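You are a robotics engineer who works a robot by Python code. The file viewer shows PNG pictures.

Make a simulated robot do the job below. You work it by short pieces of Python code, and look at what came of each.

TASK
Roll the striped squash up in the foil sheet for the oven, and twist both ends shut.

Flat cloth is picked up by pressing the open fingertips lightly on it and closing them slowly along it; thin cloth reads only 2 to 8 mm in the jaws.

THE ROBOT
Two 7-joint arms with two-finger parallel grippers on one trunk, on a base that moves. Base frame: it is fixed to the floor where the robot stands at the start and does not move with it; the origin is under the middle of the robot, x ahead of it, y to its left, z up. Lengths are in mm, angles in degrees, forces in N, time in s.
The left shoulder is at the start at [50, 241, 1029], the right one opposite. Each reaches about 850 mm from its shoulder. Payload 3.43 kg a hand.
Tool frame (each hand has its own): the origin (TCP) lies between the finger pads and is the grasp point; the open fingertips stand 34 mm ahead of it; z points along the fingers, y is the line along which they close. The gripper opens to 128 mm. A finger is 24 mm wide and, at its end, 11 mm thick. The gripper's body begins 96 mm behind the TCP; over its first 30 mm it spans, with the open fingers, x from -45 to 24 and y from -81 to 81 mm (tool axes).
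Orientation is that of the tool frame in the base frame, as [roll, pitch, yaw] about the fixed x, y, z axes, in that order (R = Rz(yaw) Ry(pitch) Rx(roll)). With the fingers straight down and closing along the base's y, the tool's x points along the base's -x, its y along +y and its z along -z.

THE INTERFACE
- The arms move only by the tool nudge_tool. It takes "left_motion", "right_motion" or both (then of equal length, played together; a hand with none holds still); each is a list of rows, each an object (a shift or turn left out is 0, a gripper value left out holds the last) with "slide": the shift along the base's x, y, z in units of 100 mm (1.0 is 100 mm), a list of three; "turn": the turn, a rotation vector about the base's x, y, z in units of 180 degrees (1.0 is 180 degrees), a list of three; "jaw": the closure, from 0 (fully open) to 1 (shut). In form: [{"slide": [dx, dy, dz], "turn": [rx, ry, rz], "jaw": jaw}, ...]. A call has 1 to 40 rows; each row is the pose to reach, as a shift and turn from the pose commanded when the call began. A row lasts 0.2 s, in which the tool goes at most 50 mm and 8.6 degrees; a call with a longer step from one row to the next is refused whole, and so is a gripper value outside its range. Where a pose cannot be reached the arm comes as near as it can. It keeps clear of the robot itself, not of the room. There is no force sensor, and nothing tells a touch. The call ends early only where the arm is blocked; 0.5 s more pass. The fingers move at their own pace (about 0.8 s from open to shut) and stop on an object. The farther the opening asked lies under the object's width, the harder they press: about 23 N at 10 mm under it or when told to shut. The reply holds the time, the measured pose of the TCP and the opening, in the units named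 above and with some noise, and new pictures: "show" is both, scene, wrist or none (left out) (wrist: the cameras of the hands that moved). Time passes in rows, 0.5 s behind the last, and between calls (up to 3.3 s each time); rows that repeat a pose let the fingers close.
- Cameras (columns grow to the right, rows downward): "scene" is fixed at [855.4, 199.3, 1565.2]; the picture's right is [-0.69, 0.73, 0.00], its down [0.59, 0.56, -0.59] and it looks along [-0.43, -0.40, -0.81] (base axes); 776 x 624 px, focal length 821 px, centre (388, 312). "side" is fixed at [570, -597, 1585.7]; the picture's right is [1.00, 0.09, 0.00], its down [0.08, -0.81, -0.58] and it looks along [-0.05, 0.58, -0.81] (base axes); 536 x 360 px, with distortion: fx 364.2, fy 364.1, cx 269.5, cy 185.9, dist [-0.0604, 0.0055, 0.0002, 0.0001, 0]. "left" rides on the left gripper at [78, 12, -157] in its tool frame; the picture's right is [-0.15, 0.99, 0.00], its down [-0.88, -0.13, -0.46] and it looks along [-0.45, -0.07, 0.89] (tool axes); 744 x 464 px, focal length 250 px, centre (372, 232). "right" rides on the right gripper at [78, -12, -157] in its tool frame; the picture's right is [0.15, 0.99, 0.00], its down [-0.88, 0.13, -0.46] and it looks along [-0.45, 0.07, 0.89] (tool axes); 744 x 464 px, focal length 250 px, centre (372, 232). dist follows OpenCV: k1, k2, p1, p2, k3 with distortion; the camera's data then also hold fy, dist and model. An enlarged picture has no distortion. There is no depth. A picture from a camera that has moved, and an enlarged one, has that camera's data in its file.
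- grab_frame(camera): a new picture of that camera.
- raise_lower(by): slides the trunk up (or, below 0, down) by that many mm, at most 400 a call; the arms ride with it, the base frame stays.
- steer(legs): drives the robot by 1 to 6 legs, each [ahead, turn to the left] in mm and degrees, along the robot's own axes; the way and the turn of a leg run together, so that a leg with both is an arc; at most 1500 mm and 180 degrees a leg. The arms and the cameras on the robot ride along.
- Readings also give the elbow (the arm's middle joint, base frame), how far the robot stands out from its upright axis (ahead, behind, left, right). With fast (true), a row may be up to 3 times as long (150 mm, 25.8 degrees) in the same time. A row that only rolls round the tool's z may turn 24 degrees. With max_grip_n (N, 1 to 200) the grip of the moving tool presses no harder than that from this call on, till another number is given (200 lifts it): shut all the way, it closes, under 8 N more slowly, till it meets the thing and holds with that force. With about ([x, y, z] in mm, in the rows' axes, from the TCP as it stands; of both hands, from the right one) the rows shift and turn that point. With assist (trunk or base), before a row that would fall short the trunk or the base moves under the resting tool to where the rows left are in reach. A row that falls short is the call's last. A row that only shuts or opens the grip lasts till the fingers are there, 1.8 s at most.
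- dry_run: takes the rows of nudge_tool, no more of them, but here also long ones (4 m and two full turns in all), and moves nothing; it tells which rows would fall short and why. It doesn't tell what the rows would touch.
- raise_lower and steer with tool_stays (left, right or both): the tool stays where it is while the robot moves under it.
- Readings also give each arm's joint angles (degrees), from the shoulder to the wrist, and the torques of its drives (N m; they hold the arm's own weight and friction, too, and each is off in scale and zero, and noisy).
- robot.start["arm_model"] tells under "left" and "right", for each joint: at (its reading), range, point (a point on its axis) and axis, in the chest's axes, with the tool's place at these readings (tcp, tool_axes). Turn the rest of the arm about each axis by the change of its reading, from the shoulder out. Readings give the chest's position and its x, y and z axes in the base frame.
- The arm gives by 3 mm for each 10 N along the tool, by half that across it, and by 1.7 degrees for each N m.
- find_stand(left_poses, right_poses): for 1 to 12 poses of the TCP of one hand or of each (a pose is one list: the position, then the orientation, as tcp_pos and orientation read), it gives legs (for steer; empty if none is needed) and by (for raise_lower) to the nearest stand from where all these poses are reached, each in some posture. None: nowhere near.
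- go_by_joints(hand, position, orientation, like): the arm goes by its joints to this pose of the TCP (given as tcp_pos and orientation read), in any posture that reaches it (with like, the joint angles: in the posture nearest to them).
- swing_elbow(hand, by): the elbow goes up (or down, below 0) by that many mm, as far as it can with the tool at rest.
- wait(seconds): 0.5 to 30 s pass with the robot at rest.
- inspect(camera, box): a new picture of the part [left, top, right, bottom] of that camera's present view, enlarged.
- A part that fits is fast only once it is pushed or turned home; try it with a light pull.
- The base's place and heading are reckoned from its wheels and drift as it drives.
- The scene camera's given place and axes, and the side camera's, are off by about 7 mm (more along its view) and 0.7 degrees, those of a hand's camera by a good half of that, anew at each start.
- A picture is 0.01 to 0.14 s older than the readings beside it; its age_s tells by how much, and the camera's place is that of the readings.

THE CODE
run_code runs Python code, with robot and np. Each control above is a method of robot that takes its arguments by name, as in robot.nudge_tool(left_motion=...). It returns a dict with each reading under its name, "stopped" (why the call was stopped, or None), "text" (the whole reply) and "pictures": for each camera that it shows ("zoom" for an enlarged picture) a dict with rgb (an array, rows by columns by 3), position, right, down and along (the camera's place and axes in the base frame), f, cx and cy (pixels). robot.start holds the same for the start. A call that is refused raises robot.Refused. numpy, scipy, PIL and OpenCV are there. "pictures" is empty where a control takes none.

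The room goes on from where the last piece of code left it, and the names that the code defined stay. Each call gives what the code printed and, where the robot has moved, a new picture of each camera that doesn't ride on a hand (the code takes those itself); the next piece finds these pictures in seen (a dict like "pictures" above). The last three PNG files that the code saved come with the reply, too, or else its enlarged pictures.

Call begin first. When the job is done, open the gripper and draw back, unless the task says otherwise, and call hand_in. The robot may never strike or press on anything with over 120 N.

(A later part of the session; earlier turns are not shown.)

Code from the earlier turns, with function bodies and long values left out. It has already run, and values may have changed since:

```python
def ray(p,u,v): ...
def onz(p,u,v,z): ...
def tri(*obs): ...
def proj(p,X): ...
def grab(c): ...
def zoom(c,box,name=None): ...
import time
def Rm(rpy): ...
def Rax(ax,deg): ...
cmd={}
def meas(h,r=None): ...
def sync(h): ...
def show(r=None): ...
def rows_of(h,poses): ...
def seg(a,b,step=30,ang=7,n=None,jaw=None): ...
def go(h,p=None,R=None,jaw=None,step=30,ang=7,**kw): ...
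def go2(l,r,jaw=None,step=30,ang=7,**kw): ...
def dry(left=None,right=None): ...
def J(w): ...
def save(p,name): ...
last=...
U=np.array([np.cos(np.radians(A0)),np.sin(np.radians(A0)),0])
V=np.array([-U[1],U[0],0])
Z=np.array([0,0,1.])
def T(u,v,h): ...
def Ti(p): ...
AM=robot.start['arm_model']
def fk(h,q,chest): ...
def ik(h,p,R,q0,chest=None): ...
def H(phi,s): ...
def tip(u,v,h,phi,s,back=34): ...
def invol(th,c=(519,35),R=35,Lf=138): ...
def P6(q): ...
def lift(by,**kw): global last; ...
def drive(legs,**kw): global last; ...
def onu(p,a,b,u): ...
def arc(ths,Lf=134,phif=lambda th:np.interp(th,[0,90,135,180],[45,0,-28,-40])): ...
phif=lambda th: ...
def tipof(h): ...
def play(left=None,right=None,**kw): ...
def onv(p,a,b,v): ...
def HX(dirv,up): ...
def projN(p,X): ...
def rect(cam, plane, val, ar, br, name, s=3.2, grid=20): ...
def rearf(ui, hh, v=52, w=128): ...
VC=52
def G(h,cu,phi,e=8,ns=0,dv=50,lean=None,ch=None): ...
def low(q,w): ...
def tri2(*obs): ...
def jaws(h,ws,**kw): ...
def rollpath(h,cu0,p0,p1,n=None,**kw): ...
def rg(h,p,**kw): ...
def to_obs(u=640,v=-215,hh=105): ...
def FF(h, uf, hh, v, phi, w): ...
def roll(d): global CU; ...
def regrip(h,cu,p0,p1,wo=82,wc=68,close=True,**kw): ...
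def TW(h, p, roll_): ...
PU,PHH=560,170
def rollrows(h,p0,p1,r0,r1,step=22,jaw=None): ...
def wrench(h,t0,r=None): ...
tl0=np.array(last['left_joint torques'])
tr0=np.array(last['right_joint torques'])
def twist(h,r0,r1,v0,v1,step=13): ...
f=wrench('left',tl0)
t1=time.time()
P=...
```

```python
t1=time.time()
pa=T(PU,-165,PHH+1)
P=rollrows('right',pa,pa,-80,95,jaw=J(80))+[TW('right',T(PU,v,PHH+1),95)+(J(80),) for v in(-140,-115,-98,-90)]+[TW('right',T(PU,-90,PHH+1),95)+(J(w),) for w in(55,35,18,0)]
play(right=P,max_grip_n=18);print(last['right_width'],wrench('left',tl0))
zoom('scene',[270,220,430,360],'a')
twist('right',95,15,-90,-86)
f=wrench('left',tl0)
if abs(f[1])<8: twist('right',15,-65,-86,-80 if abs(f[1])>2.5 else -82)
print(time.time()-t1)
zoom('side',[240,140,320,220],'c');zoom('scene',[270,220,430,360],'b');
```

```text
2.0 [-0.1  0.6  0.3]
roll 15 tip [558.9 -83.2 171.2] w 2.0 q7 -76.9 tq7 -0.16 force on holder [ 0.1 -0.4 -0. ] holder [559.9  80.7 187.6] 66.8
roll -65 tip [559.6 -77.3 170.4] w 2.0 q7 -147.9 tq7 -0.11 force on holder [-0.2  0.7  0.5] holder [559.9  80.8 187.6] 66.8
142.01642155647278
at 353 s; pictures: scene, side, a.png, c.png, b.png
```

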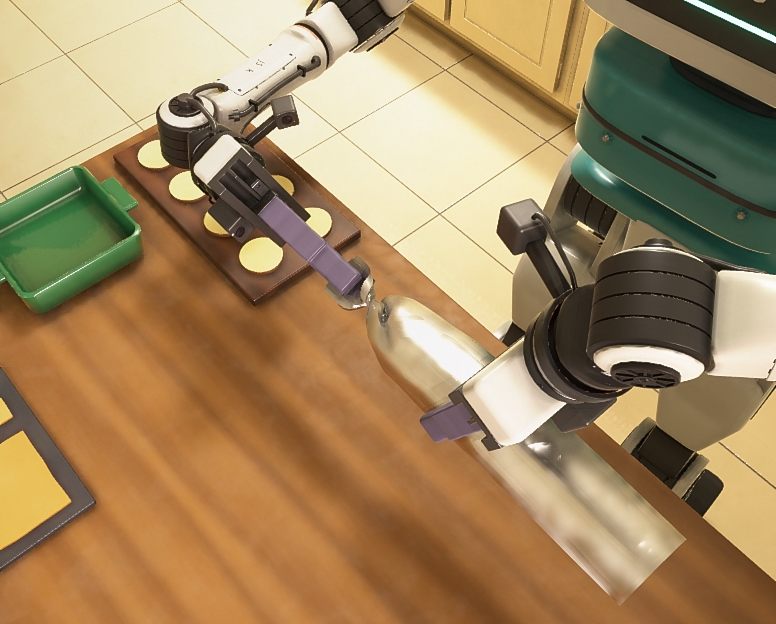

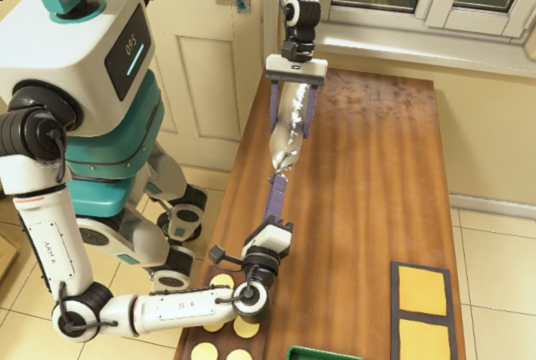

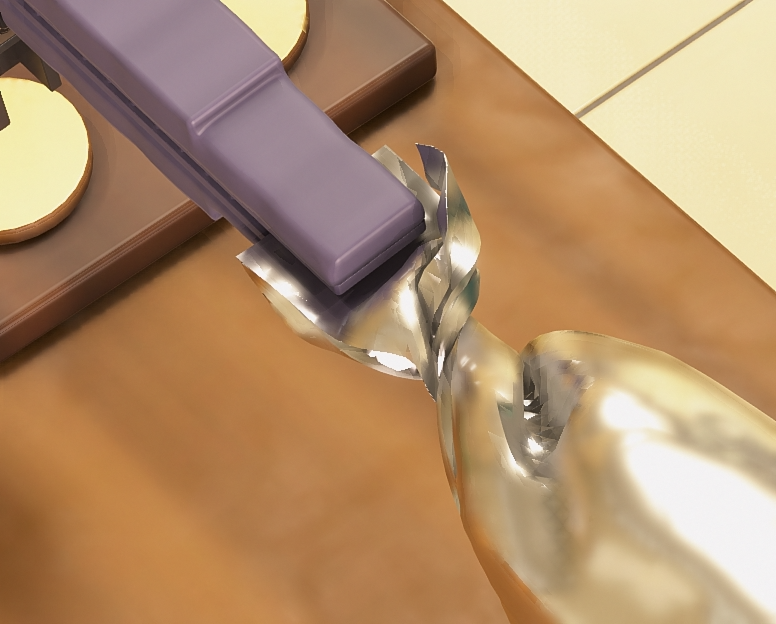

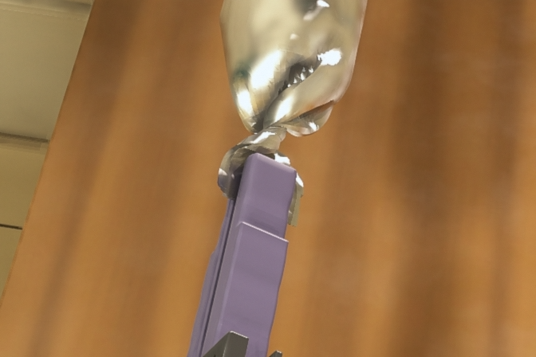

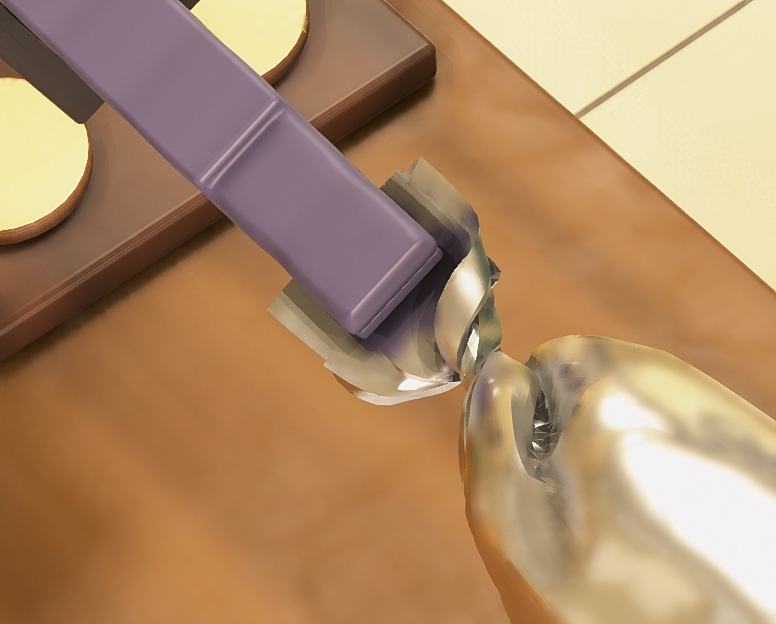

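```python
t1=time.time()
P=[TW('right',T(PU,-82,PHH+1),-65)+(J(w),) for w in(12,22)]+[TW('right',T(PU,v,PHH+1),-65)+(J(22),) for v in(-90,-102,-120,-150,-185)]+[TW('right',T(PU,-215,PHH+6),r)+(0,) for r in(-65,-45,-25,-10)]
play(right=P)
zoom('scene',[270,220,430,360],'a')
C0=T(PU,VC,PHH);p0,R0h=cmd['left']
def carry(C,Rr): return (C+Rr.apply(p0-C0),Rr*R0h)
VC2=100
C1=T(PU,VC2,PHH)
lp=[]
for k in range(1,25):
    s=k/24;lp.append(carry(C0+(C1-C0)*min(1,s*2)+U*35*np.sin(np.pi*s),Rax(Z,180*s)))
lp+=[carry(C1,Rax(V,-a)*Rax(Z,180)) for a in(6,12,18,24,30)]
d=dry(left=lp);print(d)
q=np.array(last['left_joint angles'])
for x in lp[3::5]:
    q,e,el=ik('left',x[0],x[1],q);print(q,e,el)
print(time.time()-t1)
```

```text
left hand would fall short: row 28, 29 (row 28: the arm would meet the robot's body; short by 1.0 mm and 5.0 degrees; another posture of the arm reaches the last pose; with assist the robot looks for a place from which the rows are in reach)
[ 117.   31. -118.  107.  -72.   46.    3.] 0.0 [ 399.  388. 1289.]
[ 123.   24. -122.  114.  -91.   50.   62.] 0.0 [ 399.  354. 1323.]
[ 126.    9. -123.  108.  -88.   61.  103.] 0.0 [ 406.  277. 1347.]
[ 124.   -4. -123.   91.  -73.   75.  130.] 0.0 [ 411.  203. 1338.]
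[ 119.  -12. -125.   72.  -59.   88.  152.] 0.0 [ 419.  165. 1308.]
[ 145.  -23. -140.   97.  -55.   54.  172.] 28.3 [ 323.  110. 1395.]
137.24097895622253
at 356 s; pictures: scene, side, a.png
```

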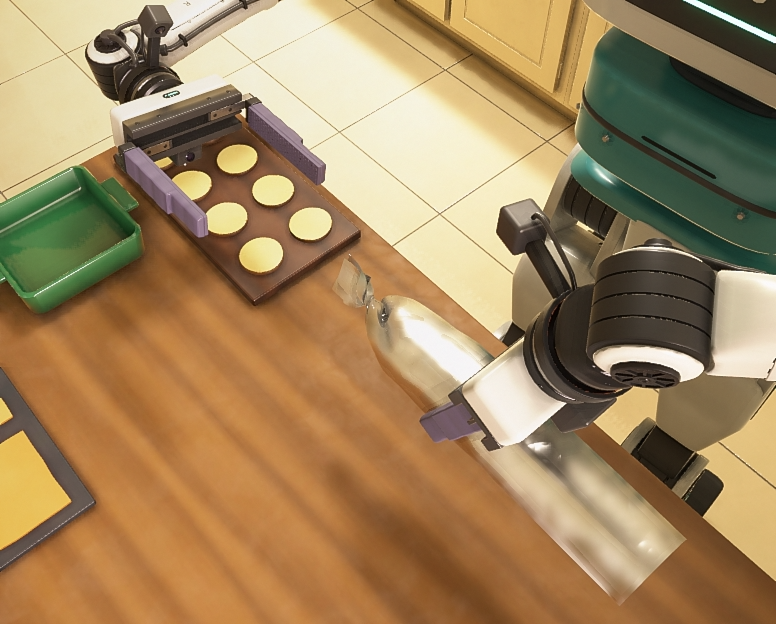

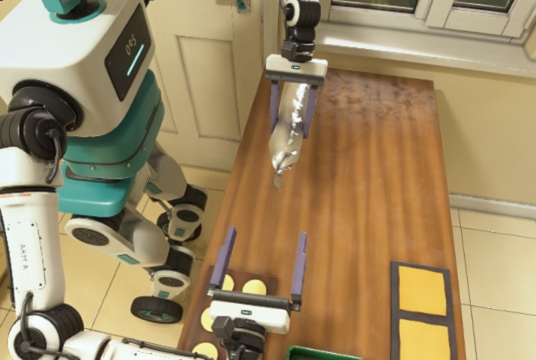

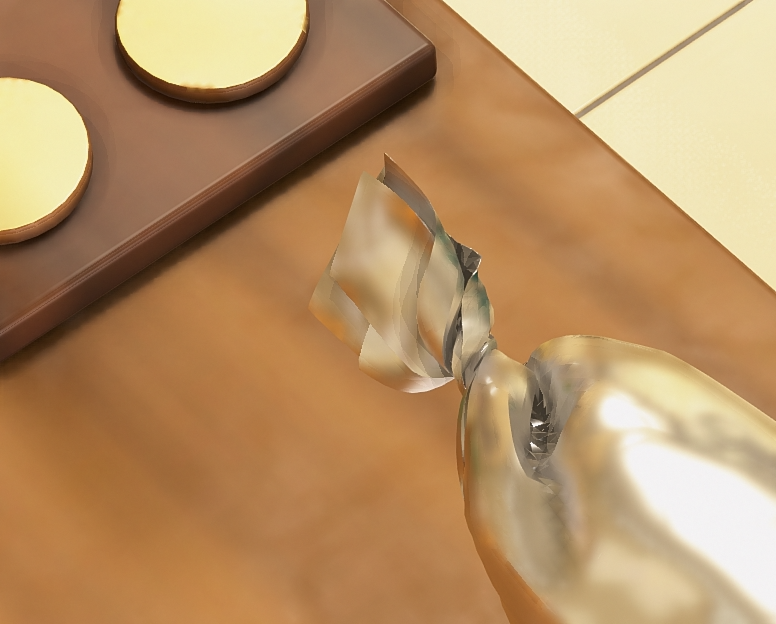

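```python
t1=time.time()
VC2=112;PU=570;C1=T(PU,VC2,PHH)
lp=[]
for k in range(1,25):
    s=k/24;lp.append(carry(C0+(C1-C0)*min(1,s*2)+U*30*np.sin(np.pi*s),Rax(Z,180*s)))
lp+=[carry(C1,Rax(V,-a)*Rax(Z,180)) for a in(6,12)]
d=dry(left=lp);print(d)
if 'every' in d:
    play(left=lp);go('right',*TW('right',T(PU,-160,PHH+8),-10))
show();print(last['left_elbow'],time.time()-t1)
rect('right','v',VC2-208,(490,650),(100,240),'a',s=5)
zoom('side',[220,100,350,220],'c');save(grab('left'),'left')
```

```text
every row is in reach
left [571.4, 28.9, 987.0] [167.3, -24.2, 89.7] w 67.1 cmd [571.7  29.9 985.5] q [126, -10, -128, 84, -64, 77, 162]
right [549.8, -242.7, 976.7] [89.5, -80.2, 175.4] w 127.6 cmd [ 549.6 -245.8  977.1] q [18, 53, -19, 82, -35, 80, -102]
t 363.2 stopped None chest [99.7, 0.6, 1174.0]
[404.3, 170.4, 1339.5] 292.62685656547546
at 363 s; pictures: scene, side, a.png, c.png, left.png
```

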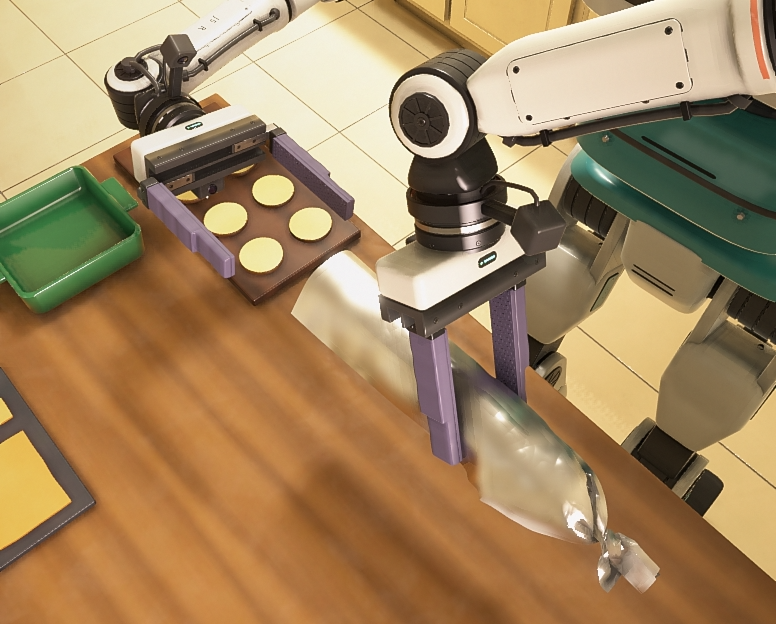

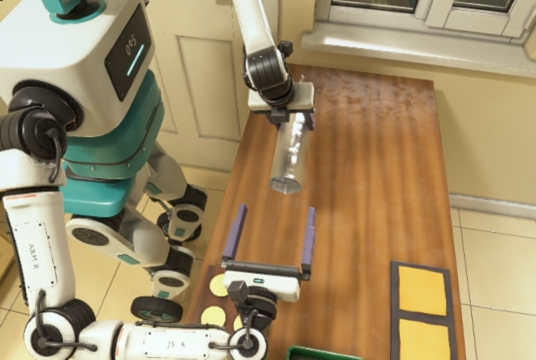

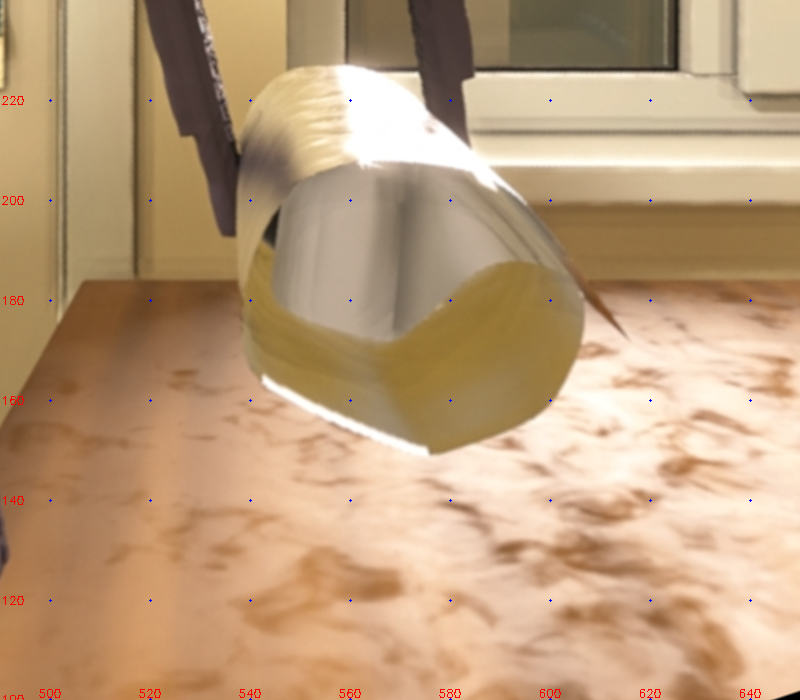

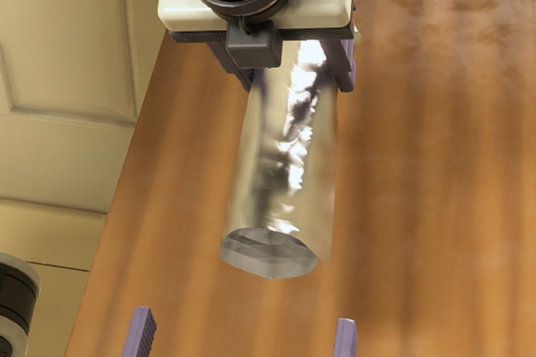

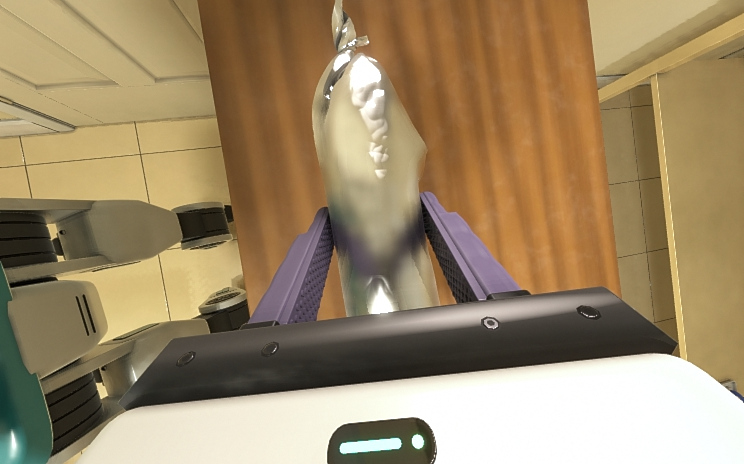

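```python
t1=time.time()
sc=seen['scene'];zs=zoom('side',[220,100,350,220]);Rp=grab('right')
X,e=tri((sc,291,314),(zs,328,266));print('corner',Ti(X),e)
pc=proj(Rp,T(615,VC2-208,173));X,e=tri((Rp,pc[0],pc[1]),(zs,328,266));print(Ti(X),e)
DV=VC2-52-2   # same offsets as at the first end
def Q(v,r,w=None,du=0,dh=1): return TW('right',T(PU+du,v+DV,PHH+dh),r)+((J(w),) if w is not None else (None,))
P=[Q(-200,0,128,5,6),Q(-175,0,128,5,6),Q(-145,0,128,5,6),Q(-115,0,128,5,6),Q(-88,0,128,5,6)]
P+=[Q(v,0,w,du,5) for v,w,du in[(-88,100,5),(-88,80,4),(-87.5,64,3),(-87,50,2),(-86,38,1),(-85,27,0),(-84,18,0),(-84,18,0)]]
P+=[Q(-85,0,w,0,4) for w in(55,90,122)]+[Q(-86,r,122,0,2) for r in(-20,-40,-60,-75)]
P2=[Q(v,-75,w) for v,w in[(-86,100),(-86,80),(-85,62),(-84,46),(-83,32),(-82,22),(-81,14),(-81,14)]]
d=dry(right=P+P2);print(d)
if 'every' in d:
    play(right=P,max_grip_n=15);zoom('scene',[240,200,480,420],'a')
    play(right=P2)
show();print(time.time()-t1)
zoom('right',[270,100,480,300],'right');zoom('scene',[240,200,480,420],'b');
```

```text
corner [ 615.  -101.9  169.6] [0.4, 0.4]
[ 614.  -105.3  175.3] [1.6, 1.6]
every row is in reach
Traceback (most recent call last):
  File "code57", line 14, in <module>
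    play(right=P,max_grip_n=15);zoom('scene',[240,200,480,420],'a')
    ~~~~^^^^^^^^^^^^^^^^^^^^^^^
  File "code25", line 8, in play
    ok=_play(left=left,right=right,**kw)
  File "code4", line 39, in play
    last=robot.nudge_tool(**a,**kw)
Refused: row 1 steps farther than a row can; nothing moved
at 363 s; pictures: scene, side, 372_zoom.png
```

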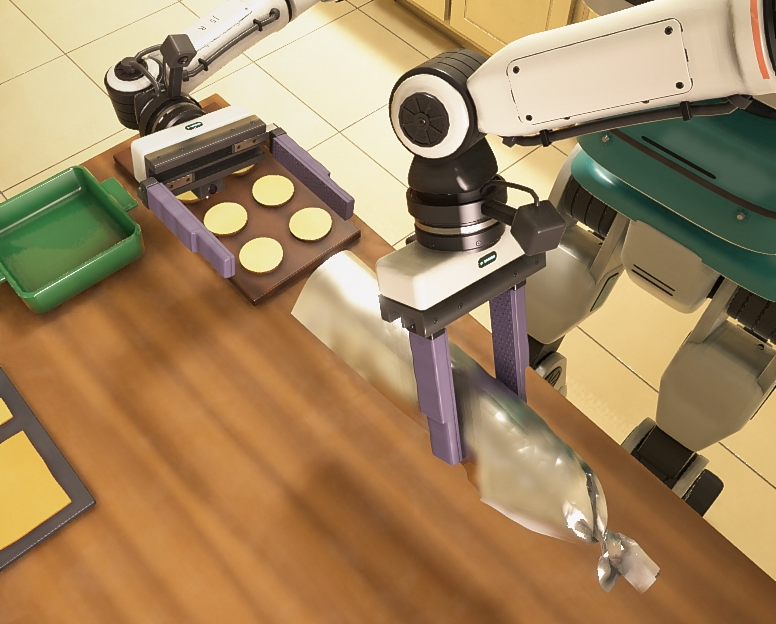

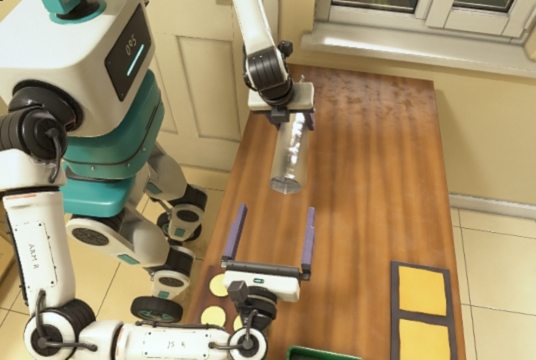

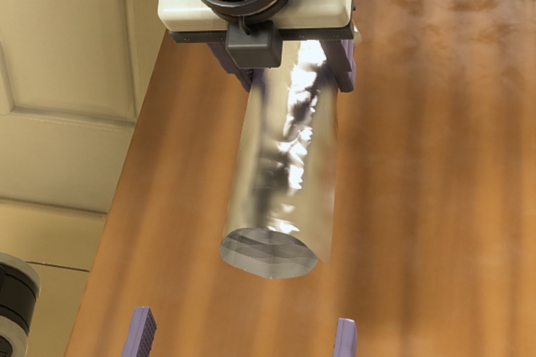

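```python
t1=time.time()
P=[Q(-210,-5,128,2,7)]+P
play(right=P,max_grip_n=15);zoom('scene',[240,200,480,420],'a')
play(right=P2)
show();print(time.time()-t1)
zoom('right',[270,100,480,300],'right');zoom('scene',[240,200,480,420],'b');
```

```text
Traceback (most recent call last):
  File "code58", line 4, in <module>
    play(right=P,max_grip_n=15);zoom('scene',[240,200,480,420],'a')
    ~~~~^^^^^^^^^^^^^^^^^^^^^^^
  File "code25", line 8, in play
    ok=_play(left=left,right=right,**kw)
  File "code4", line 39, in play
    last=robot.nudge_tool(**a,**kw)
Refused: row 18 steps farther than a row can; nothing moved
at 363 s; pictures: scene, side
```

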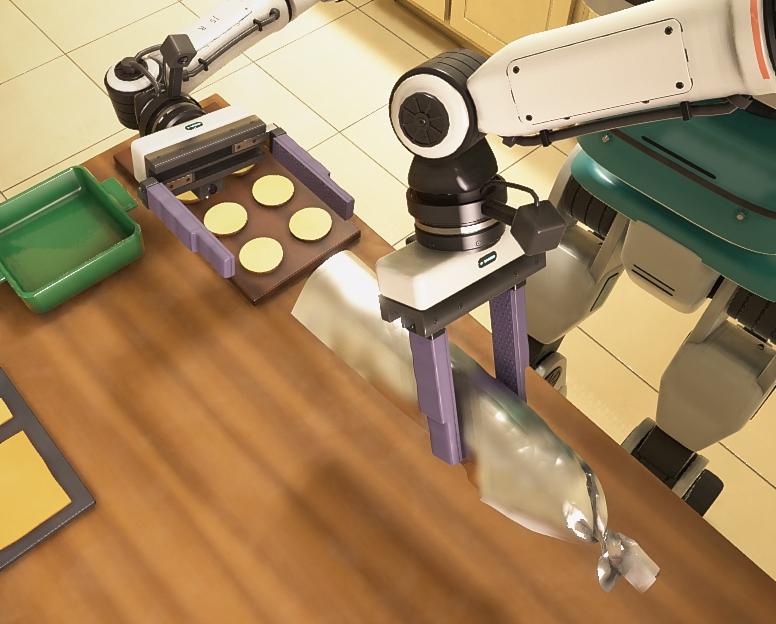

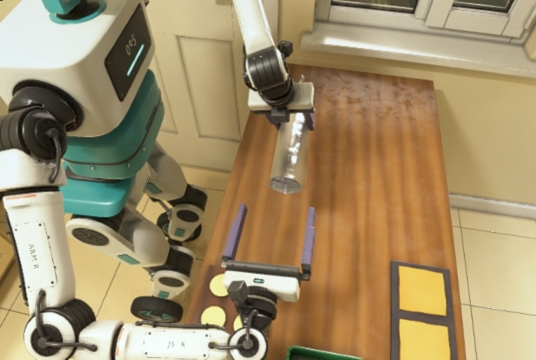

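```python
t1=time.time()
P=P[:14]+[Q(-86,0,w,0,2) for w in(55,90,122)]+[Q(-86,r,122,0,2) for r in(-20,-40,-60,-75)]
play(right=P,max_grip_n=15);zoom('scene',[240,200,480,420],'a')
play(right=P2)
show();print(time.time()-t1)
zoom('right',[270,100,480,300],'right');zoom('scene',[240,200,480,420],'b');
```

```text
left [571.5, 29.0, 987.0] [167.3, -24.2, 89.8] w 67.1 cmd [571.7  29.9 985.5] q [125, -10, -128, 84, -64, 77, 162]
right [562.7, -106.4, 969.9] [89.9, -15.4, 174.7] w 33.7 cmd [ 562.3 -109.4  970.1] q [18, 34, -17, 92, -56, 69, -154]
t 371.7 stopped None chest [99.9, 0.9, 1176.0]
164.38058352470398
at 372 s; pictures: scene, side, a.png, right.png, b.png
```

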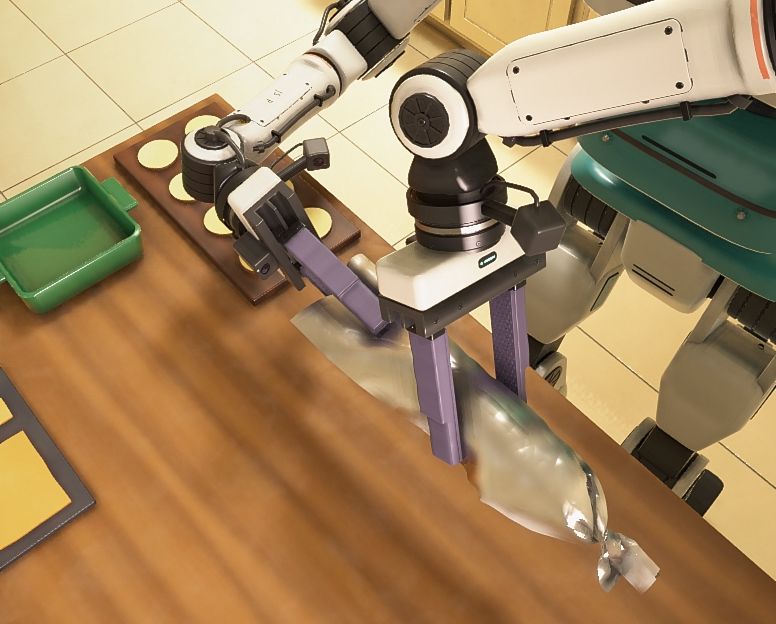

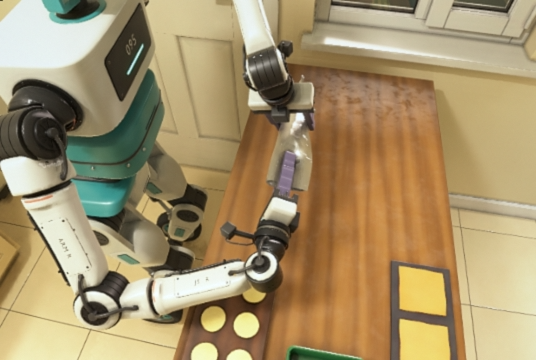

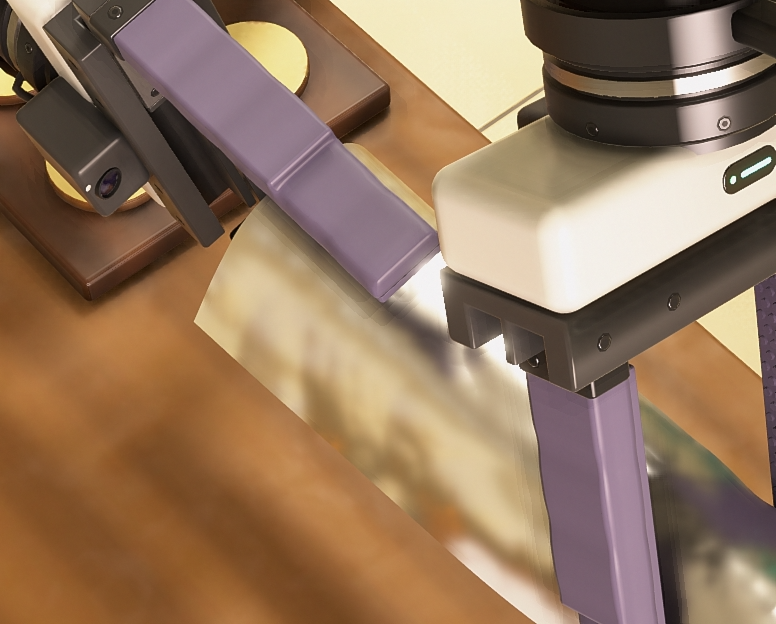

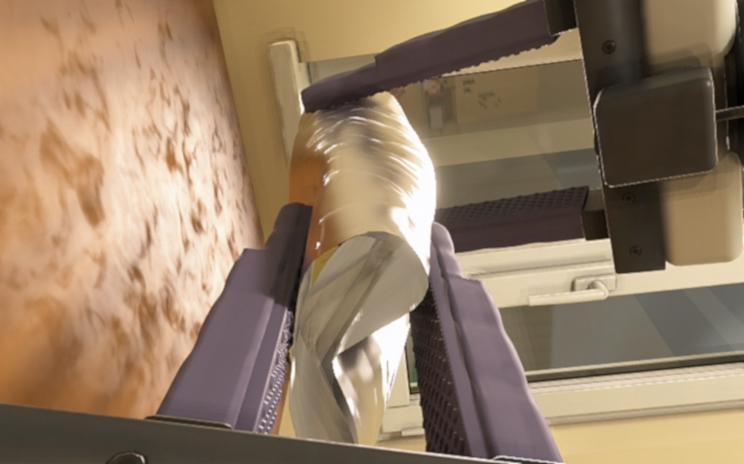

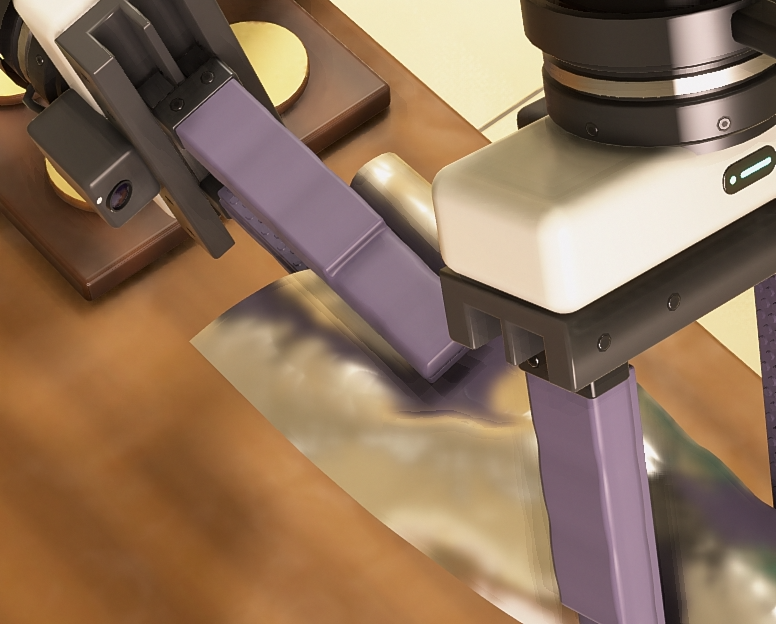

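```python
t1=time.time()
P=[Q(-81,-75,18),Q(-81,-75,60),Q(-81,-75,125)]+[Q(-83,-75,125,3,1)]+[Q(-83,r,125,3,1) for r in(-55,-35,-15,5)]
play(right=P,max_grip_n=200);zoom('right',[270,100,480,300],'a')
P=[Q(-83,5,80,3,1),Q(-83,5,80,1,1),Q(-83,5,50,1,1),Q(-81,5,50,0,1),Q(-81,5,28,0,1),Q(-79,5,28),Q(-79,5,14)]
play(right=P)
show();print(time.time()-t1)
zoom('right',[270,100,480,300],'right');zoom('side',[230,110,340,210],'c');
```

```text
left [571.4, 29.1, 987.0] [167.3, -24.2, 89.7] w 67.1 cmd [571.7  29.9 985.5] q [125, -10, -128, 84, -64, 77, 162]
right [562.5, -103.3, 971.1] [-88.9, -85.0, -6.6] w 13.9 cmd [ 562.5 -107.4  970.1] q [24, 44, -31, 92, -43, 61, -82]
t 382.9 stopped None chest [100.0, 0.9, 1175.6]
225.01787042617798
at 383 s; pictures: scene, side, a.png, right.png, c.png
```

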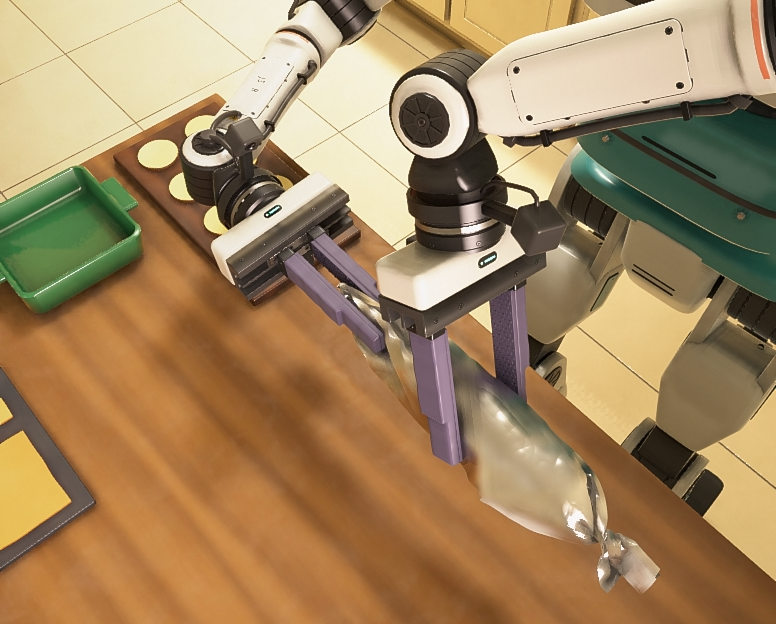

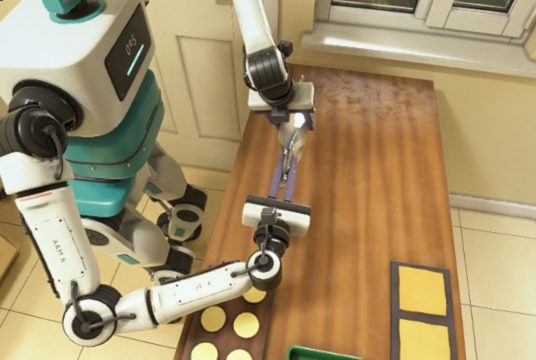

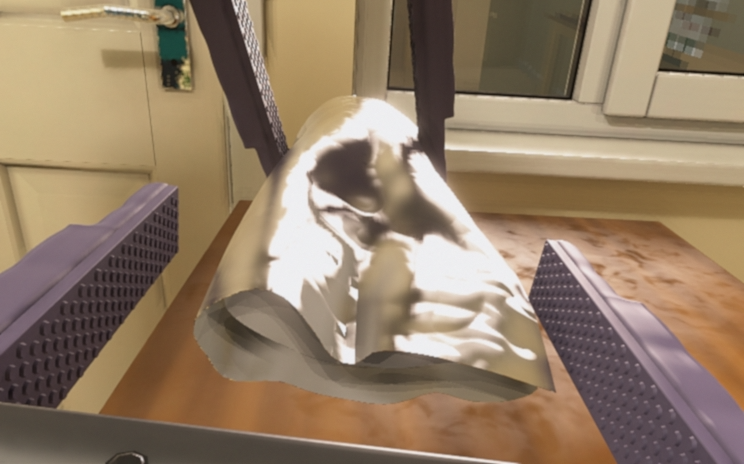

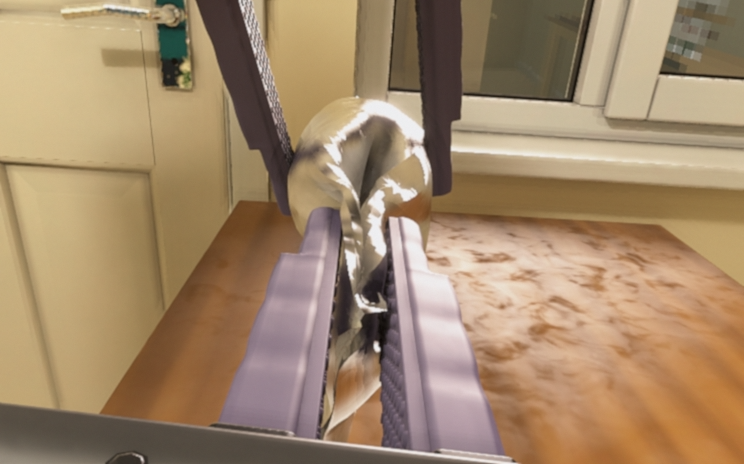

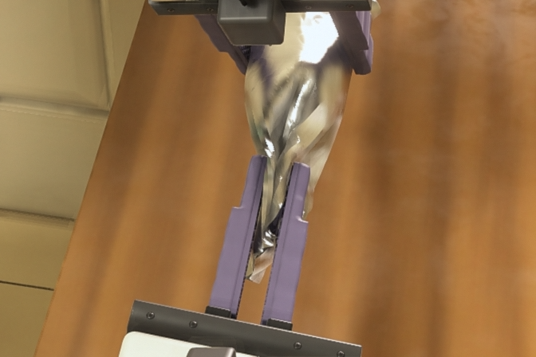

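```python
t1=time.time()
P=[Q(-79,5,32),Q(-90,5,32),Q(-103,5,32),Q(-114,5,32),Q(-114,5,0)]
play(right=P,max_grip_n=22)
tl0=np.array(last['left_joint torques']);print(last['right_width'])
twist('right',5,125,-114+DV,-105+DV)
zoom('side',[230,110,340,210],'a')
f=wrench('left',tl0)
if abs(f[1])<9: twist('right',125,250,-105+DV,-93+DV if abs(f[1])>2 else -95+DV)
print(time.time()-t1)
zoom('right',[270,100,480,300],'right');zoom('side',[230,110,340,210],'c');
```

```text
1.8
roll 125 tip [570.5 -42.9 171.9] w 1.8 q7 23.6 tq7 -0.15 force on holder [-0.2 -0.1 -0.3] holder [566.3  81.6 187.9] 67.1
roll 250 tip [569.8 -33.3 173.1] w 1.8 q7 135.1 tq7 -0.13 force on holder [-0.1  0.  -0.3] holder [566.4  81.6 187.9] 67.1
170.78734350204468
at 390 s; pictures: scene, side, a.png, right.png, c.png
```

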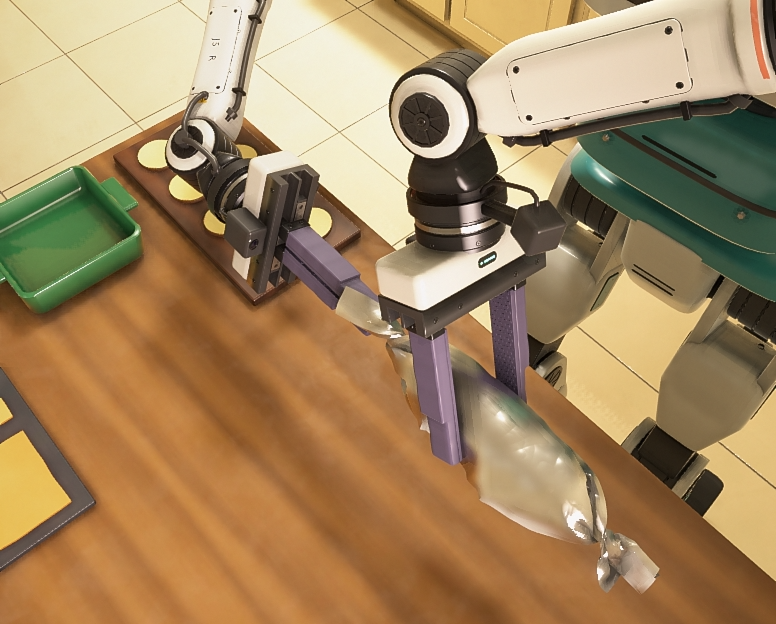

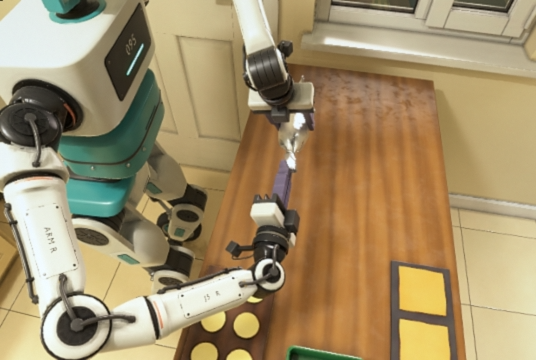

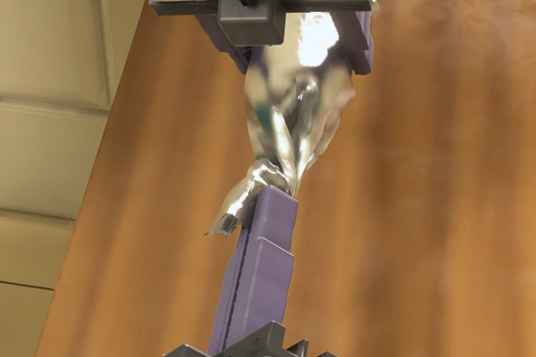

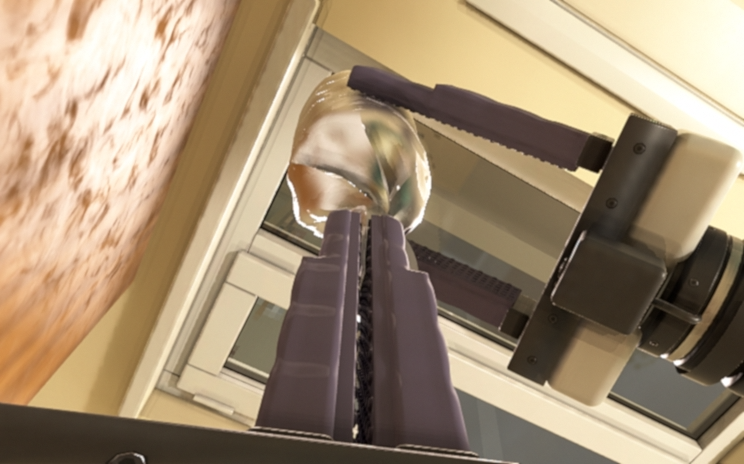

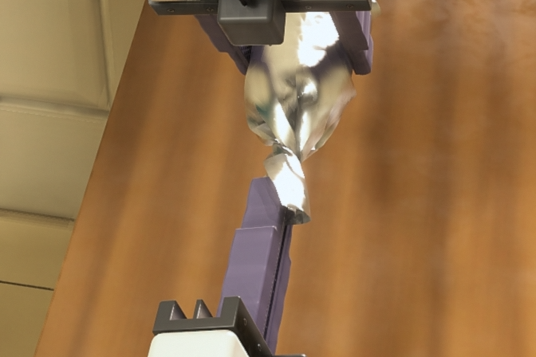

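```python
t1=time.time()
twist('right',250,280,-95+DV,-94+DV)
P=[Q(-94,280,8),Q(-94,280,13)]+[Q(v,280,13) for v in(-100,-107,-115,-125,-138,-152,-168)]
pa=T(PU,-168+DV,PHH+1)
play(right=P+rollrows('right',pa,pa,280,40,jaw=J(90)),max_grip_n=200)
show();print(time.time()-t1)
zoom('side',[250,120,330,200],'c');zoom('scene',[290,240,450,400],'b')
rect('right','v',-120+DV,(510,630),(120,220),'a',s=6);
```

```text
roll 280 tip [569.4 -32.1 171.5] w 1.8 q7 161.3 tq7 -0.18 force on holder [-0.1  0.  -0. ] holder [566.3  81.6 187.9] 67.1
left [571.5, 29.1, 986.9] [167.3, -24.2, 89.8] w 67.1 cmd [571.7  29.9 985.5] q [125, -10, -128, 84, -64, 77, 162]
right [553.5, -193.3, 969.7] [-90.1, -49.8, -5.3] w 90.4 cmd [ 554.3 -196.   970.1] q [29, 59, -42, 86, -23, 68, -61]
t 396.7 stopped None chest [99.1, 2.0, 1174.3]
94.35566234588623
at 397 s; pictures: scene, side, c.png, b.png, a.png
```

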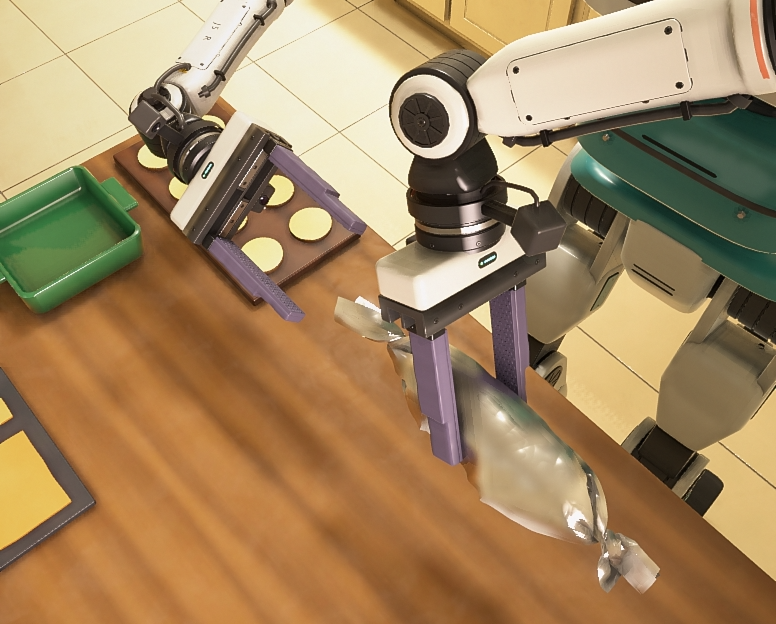

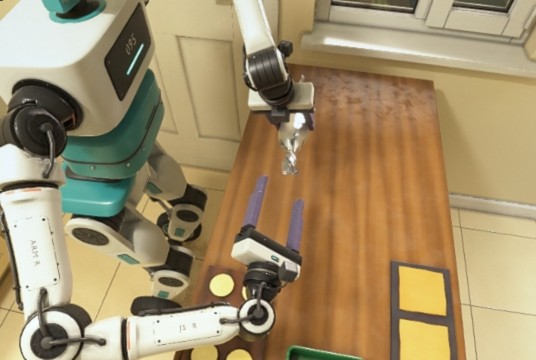

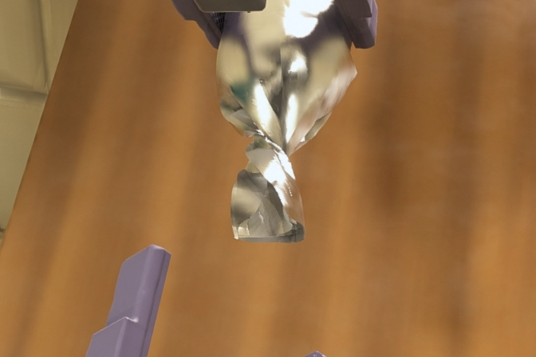

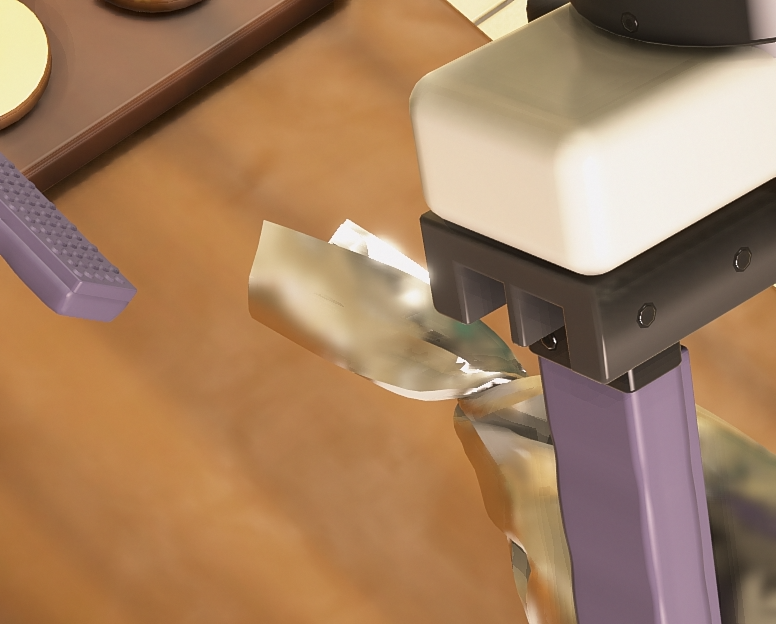

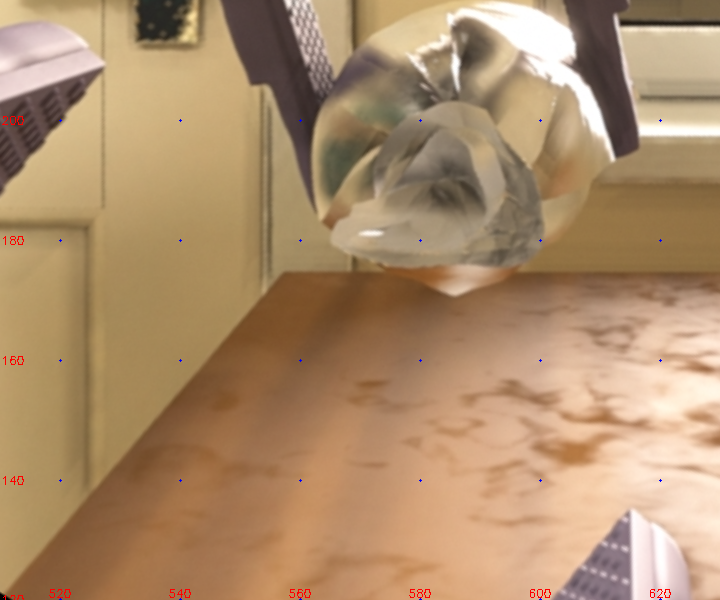

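```python
t1=time.time()
P=[Q(v,40,90,6,10) for v in(-145,-120,-100,-92)]+[Q(-92,40,w,6,10) for w in(45,20,0)]+[Q(-92,40,0,3,6),Q(-92,40,0,0,1)]
play(right=P,max_grip_n=20);print(last['right_width'],wrench('left',tl0))
twist('right',40,155,-92+DV,-86+DV)
zoom('side',[250,120,330,200],'a')
f=wrench('left',tl0)
if abs(f[1])<8: twist('right',155,270,-86+DV,(-78 if abs(f[1])>2.5 else -80)+DV)
print(time.time()-t1)
zoom('side',[250,120,330,200],'c');zoom('scene',[290,240,450,400],'b');
```

```text
2.1 [-0.5 -0.2 -0.9]
roll 155 tip [569.5 -24.9 170.9] w 2.1 q7 44.7 tq7 -0.13 force on holder [0.1 0.5 0.3] holder [566.4  81.7 188. ] 67.1
roll 270 tip [570.9 -19.6 169.9] w 2.1 q7 146.9 tq7 -0.16 force on holder [ 0.2  0.7 -0.2] holder [566.3  81.7 187.8] 67.1
251.91648602485657
at 407 s; pictures: scene, side, a.png, c.png, b.png
```

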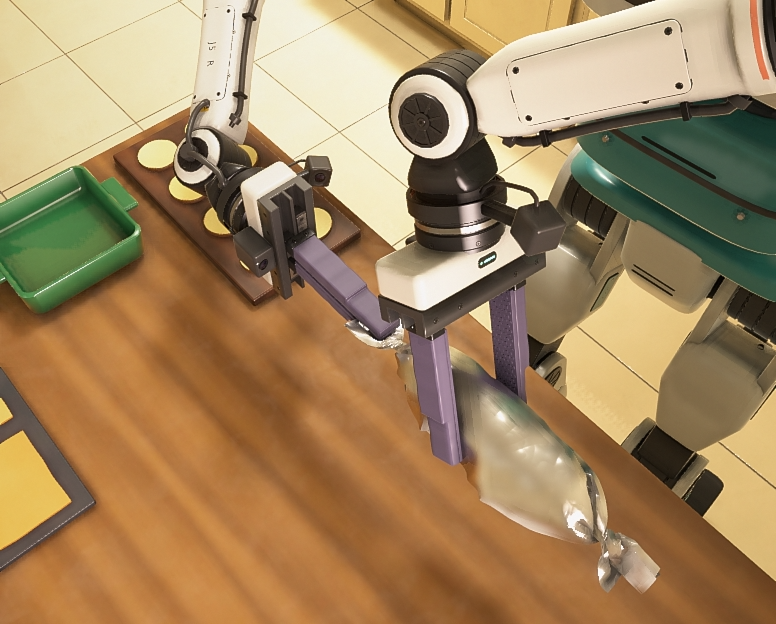

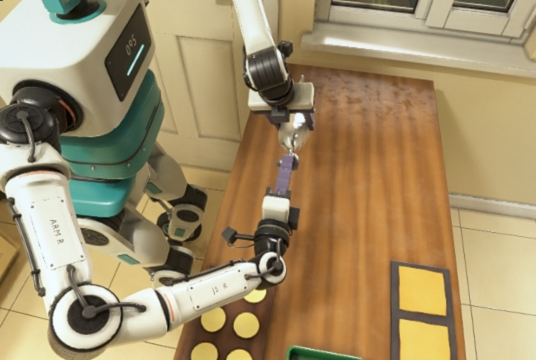

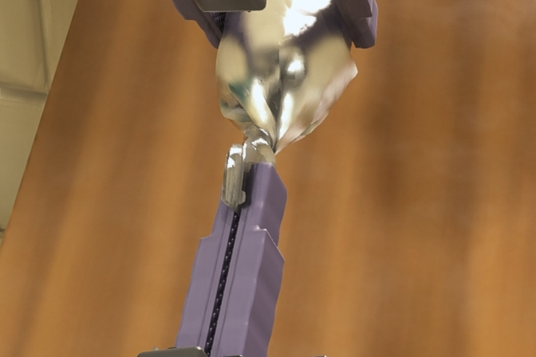

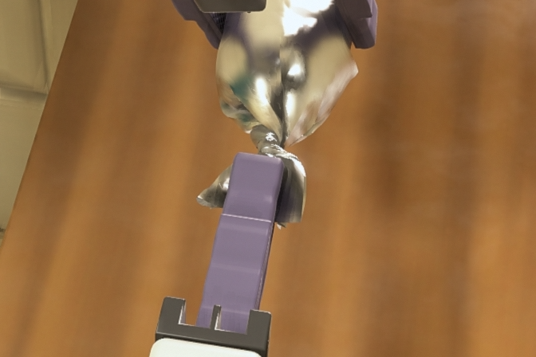

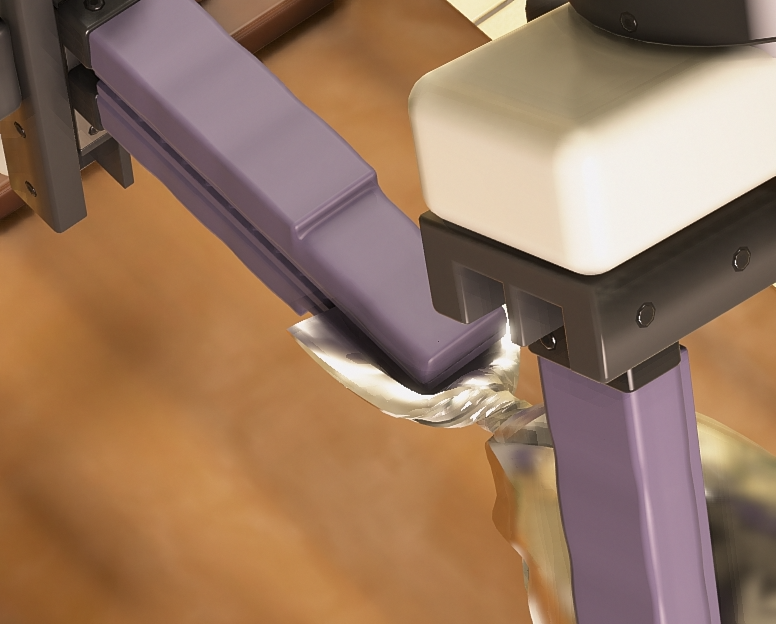

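```python
t1=time.time()
P=[Q(-80,270,12),Q(-80,270,22)]+[Q(v,270,22) for v in(-88,-100,-118,-145,-175)]
pa=T(PU,-175+DV,PHH+1)
play(right=P+rollrows('right',pa,pa,270,150,jaw=0),max_grip_n=200)
zoom('side',[250,120,330,200],'c')
zoom('right',[290,110,470,260],'a')
# look at the seam from the front and below
tgt=T(PU,70,PHH)
Rv=HX(V-0.12*U+0.1*Z,U-0.5*Z)
q=(T(PU+75,-120,PHH-25),Rv)
P=seg(cmd['right'],q,step=30,ang=8)
d=dry(right=P);print(d)
if 'every' in d: play(right=P)
show();Rp=grab('right');c=proj(Rp,tgt);print(c)
zoom('right',[int(c[0]-100),int(c[1]-80),int(c[0]+100),int(c[1]+80)],'b');print(time.time()-t1)
```

```text
every row is in reach
left [571.4, 29.0, 987.1] [167.3, -24.2, 89.7] w 67.1 cmd [571.7  29.9 985.5] q [125, -10, -128, 84, -64, 77, 162]
right [632.5, -175.2, 943.6] [-83.7, 26.3, 4.5] w 128.0 cmd [ 631.2 -179.1  944.1] q [55, 39, -72, 46, -10, 88, 5]
t 413.5 stopped None chest [99.5, 1.3, 1174.3]
[380.65353535 201.57031467]
145.79848051071167
at 414 s; pictures: scene, side, c.png, a.png, b.png
```

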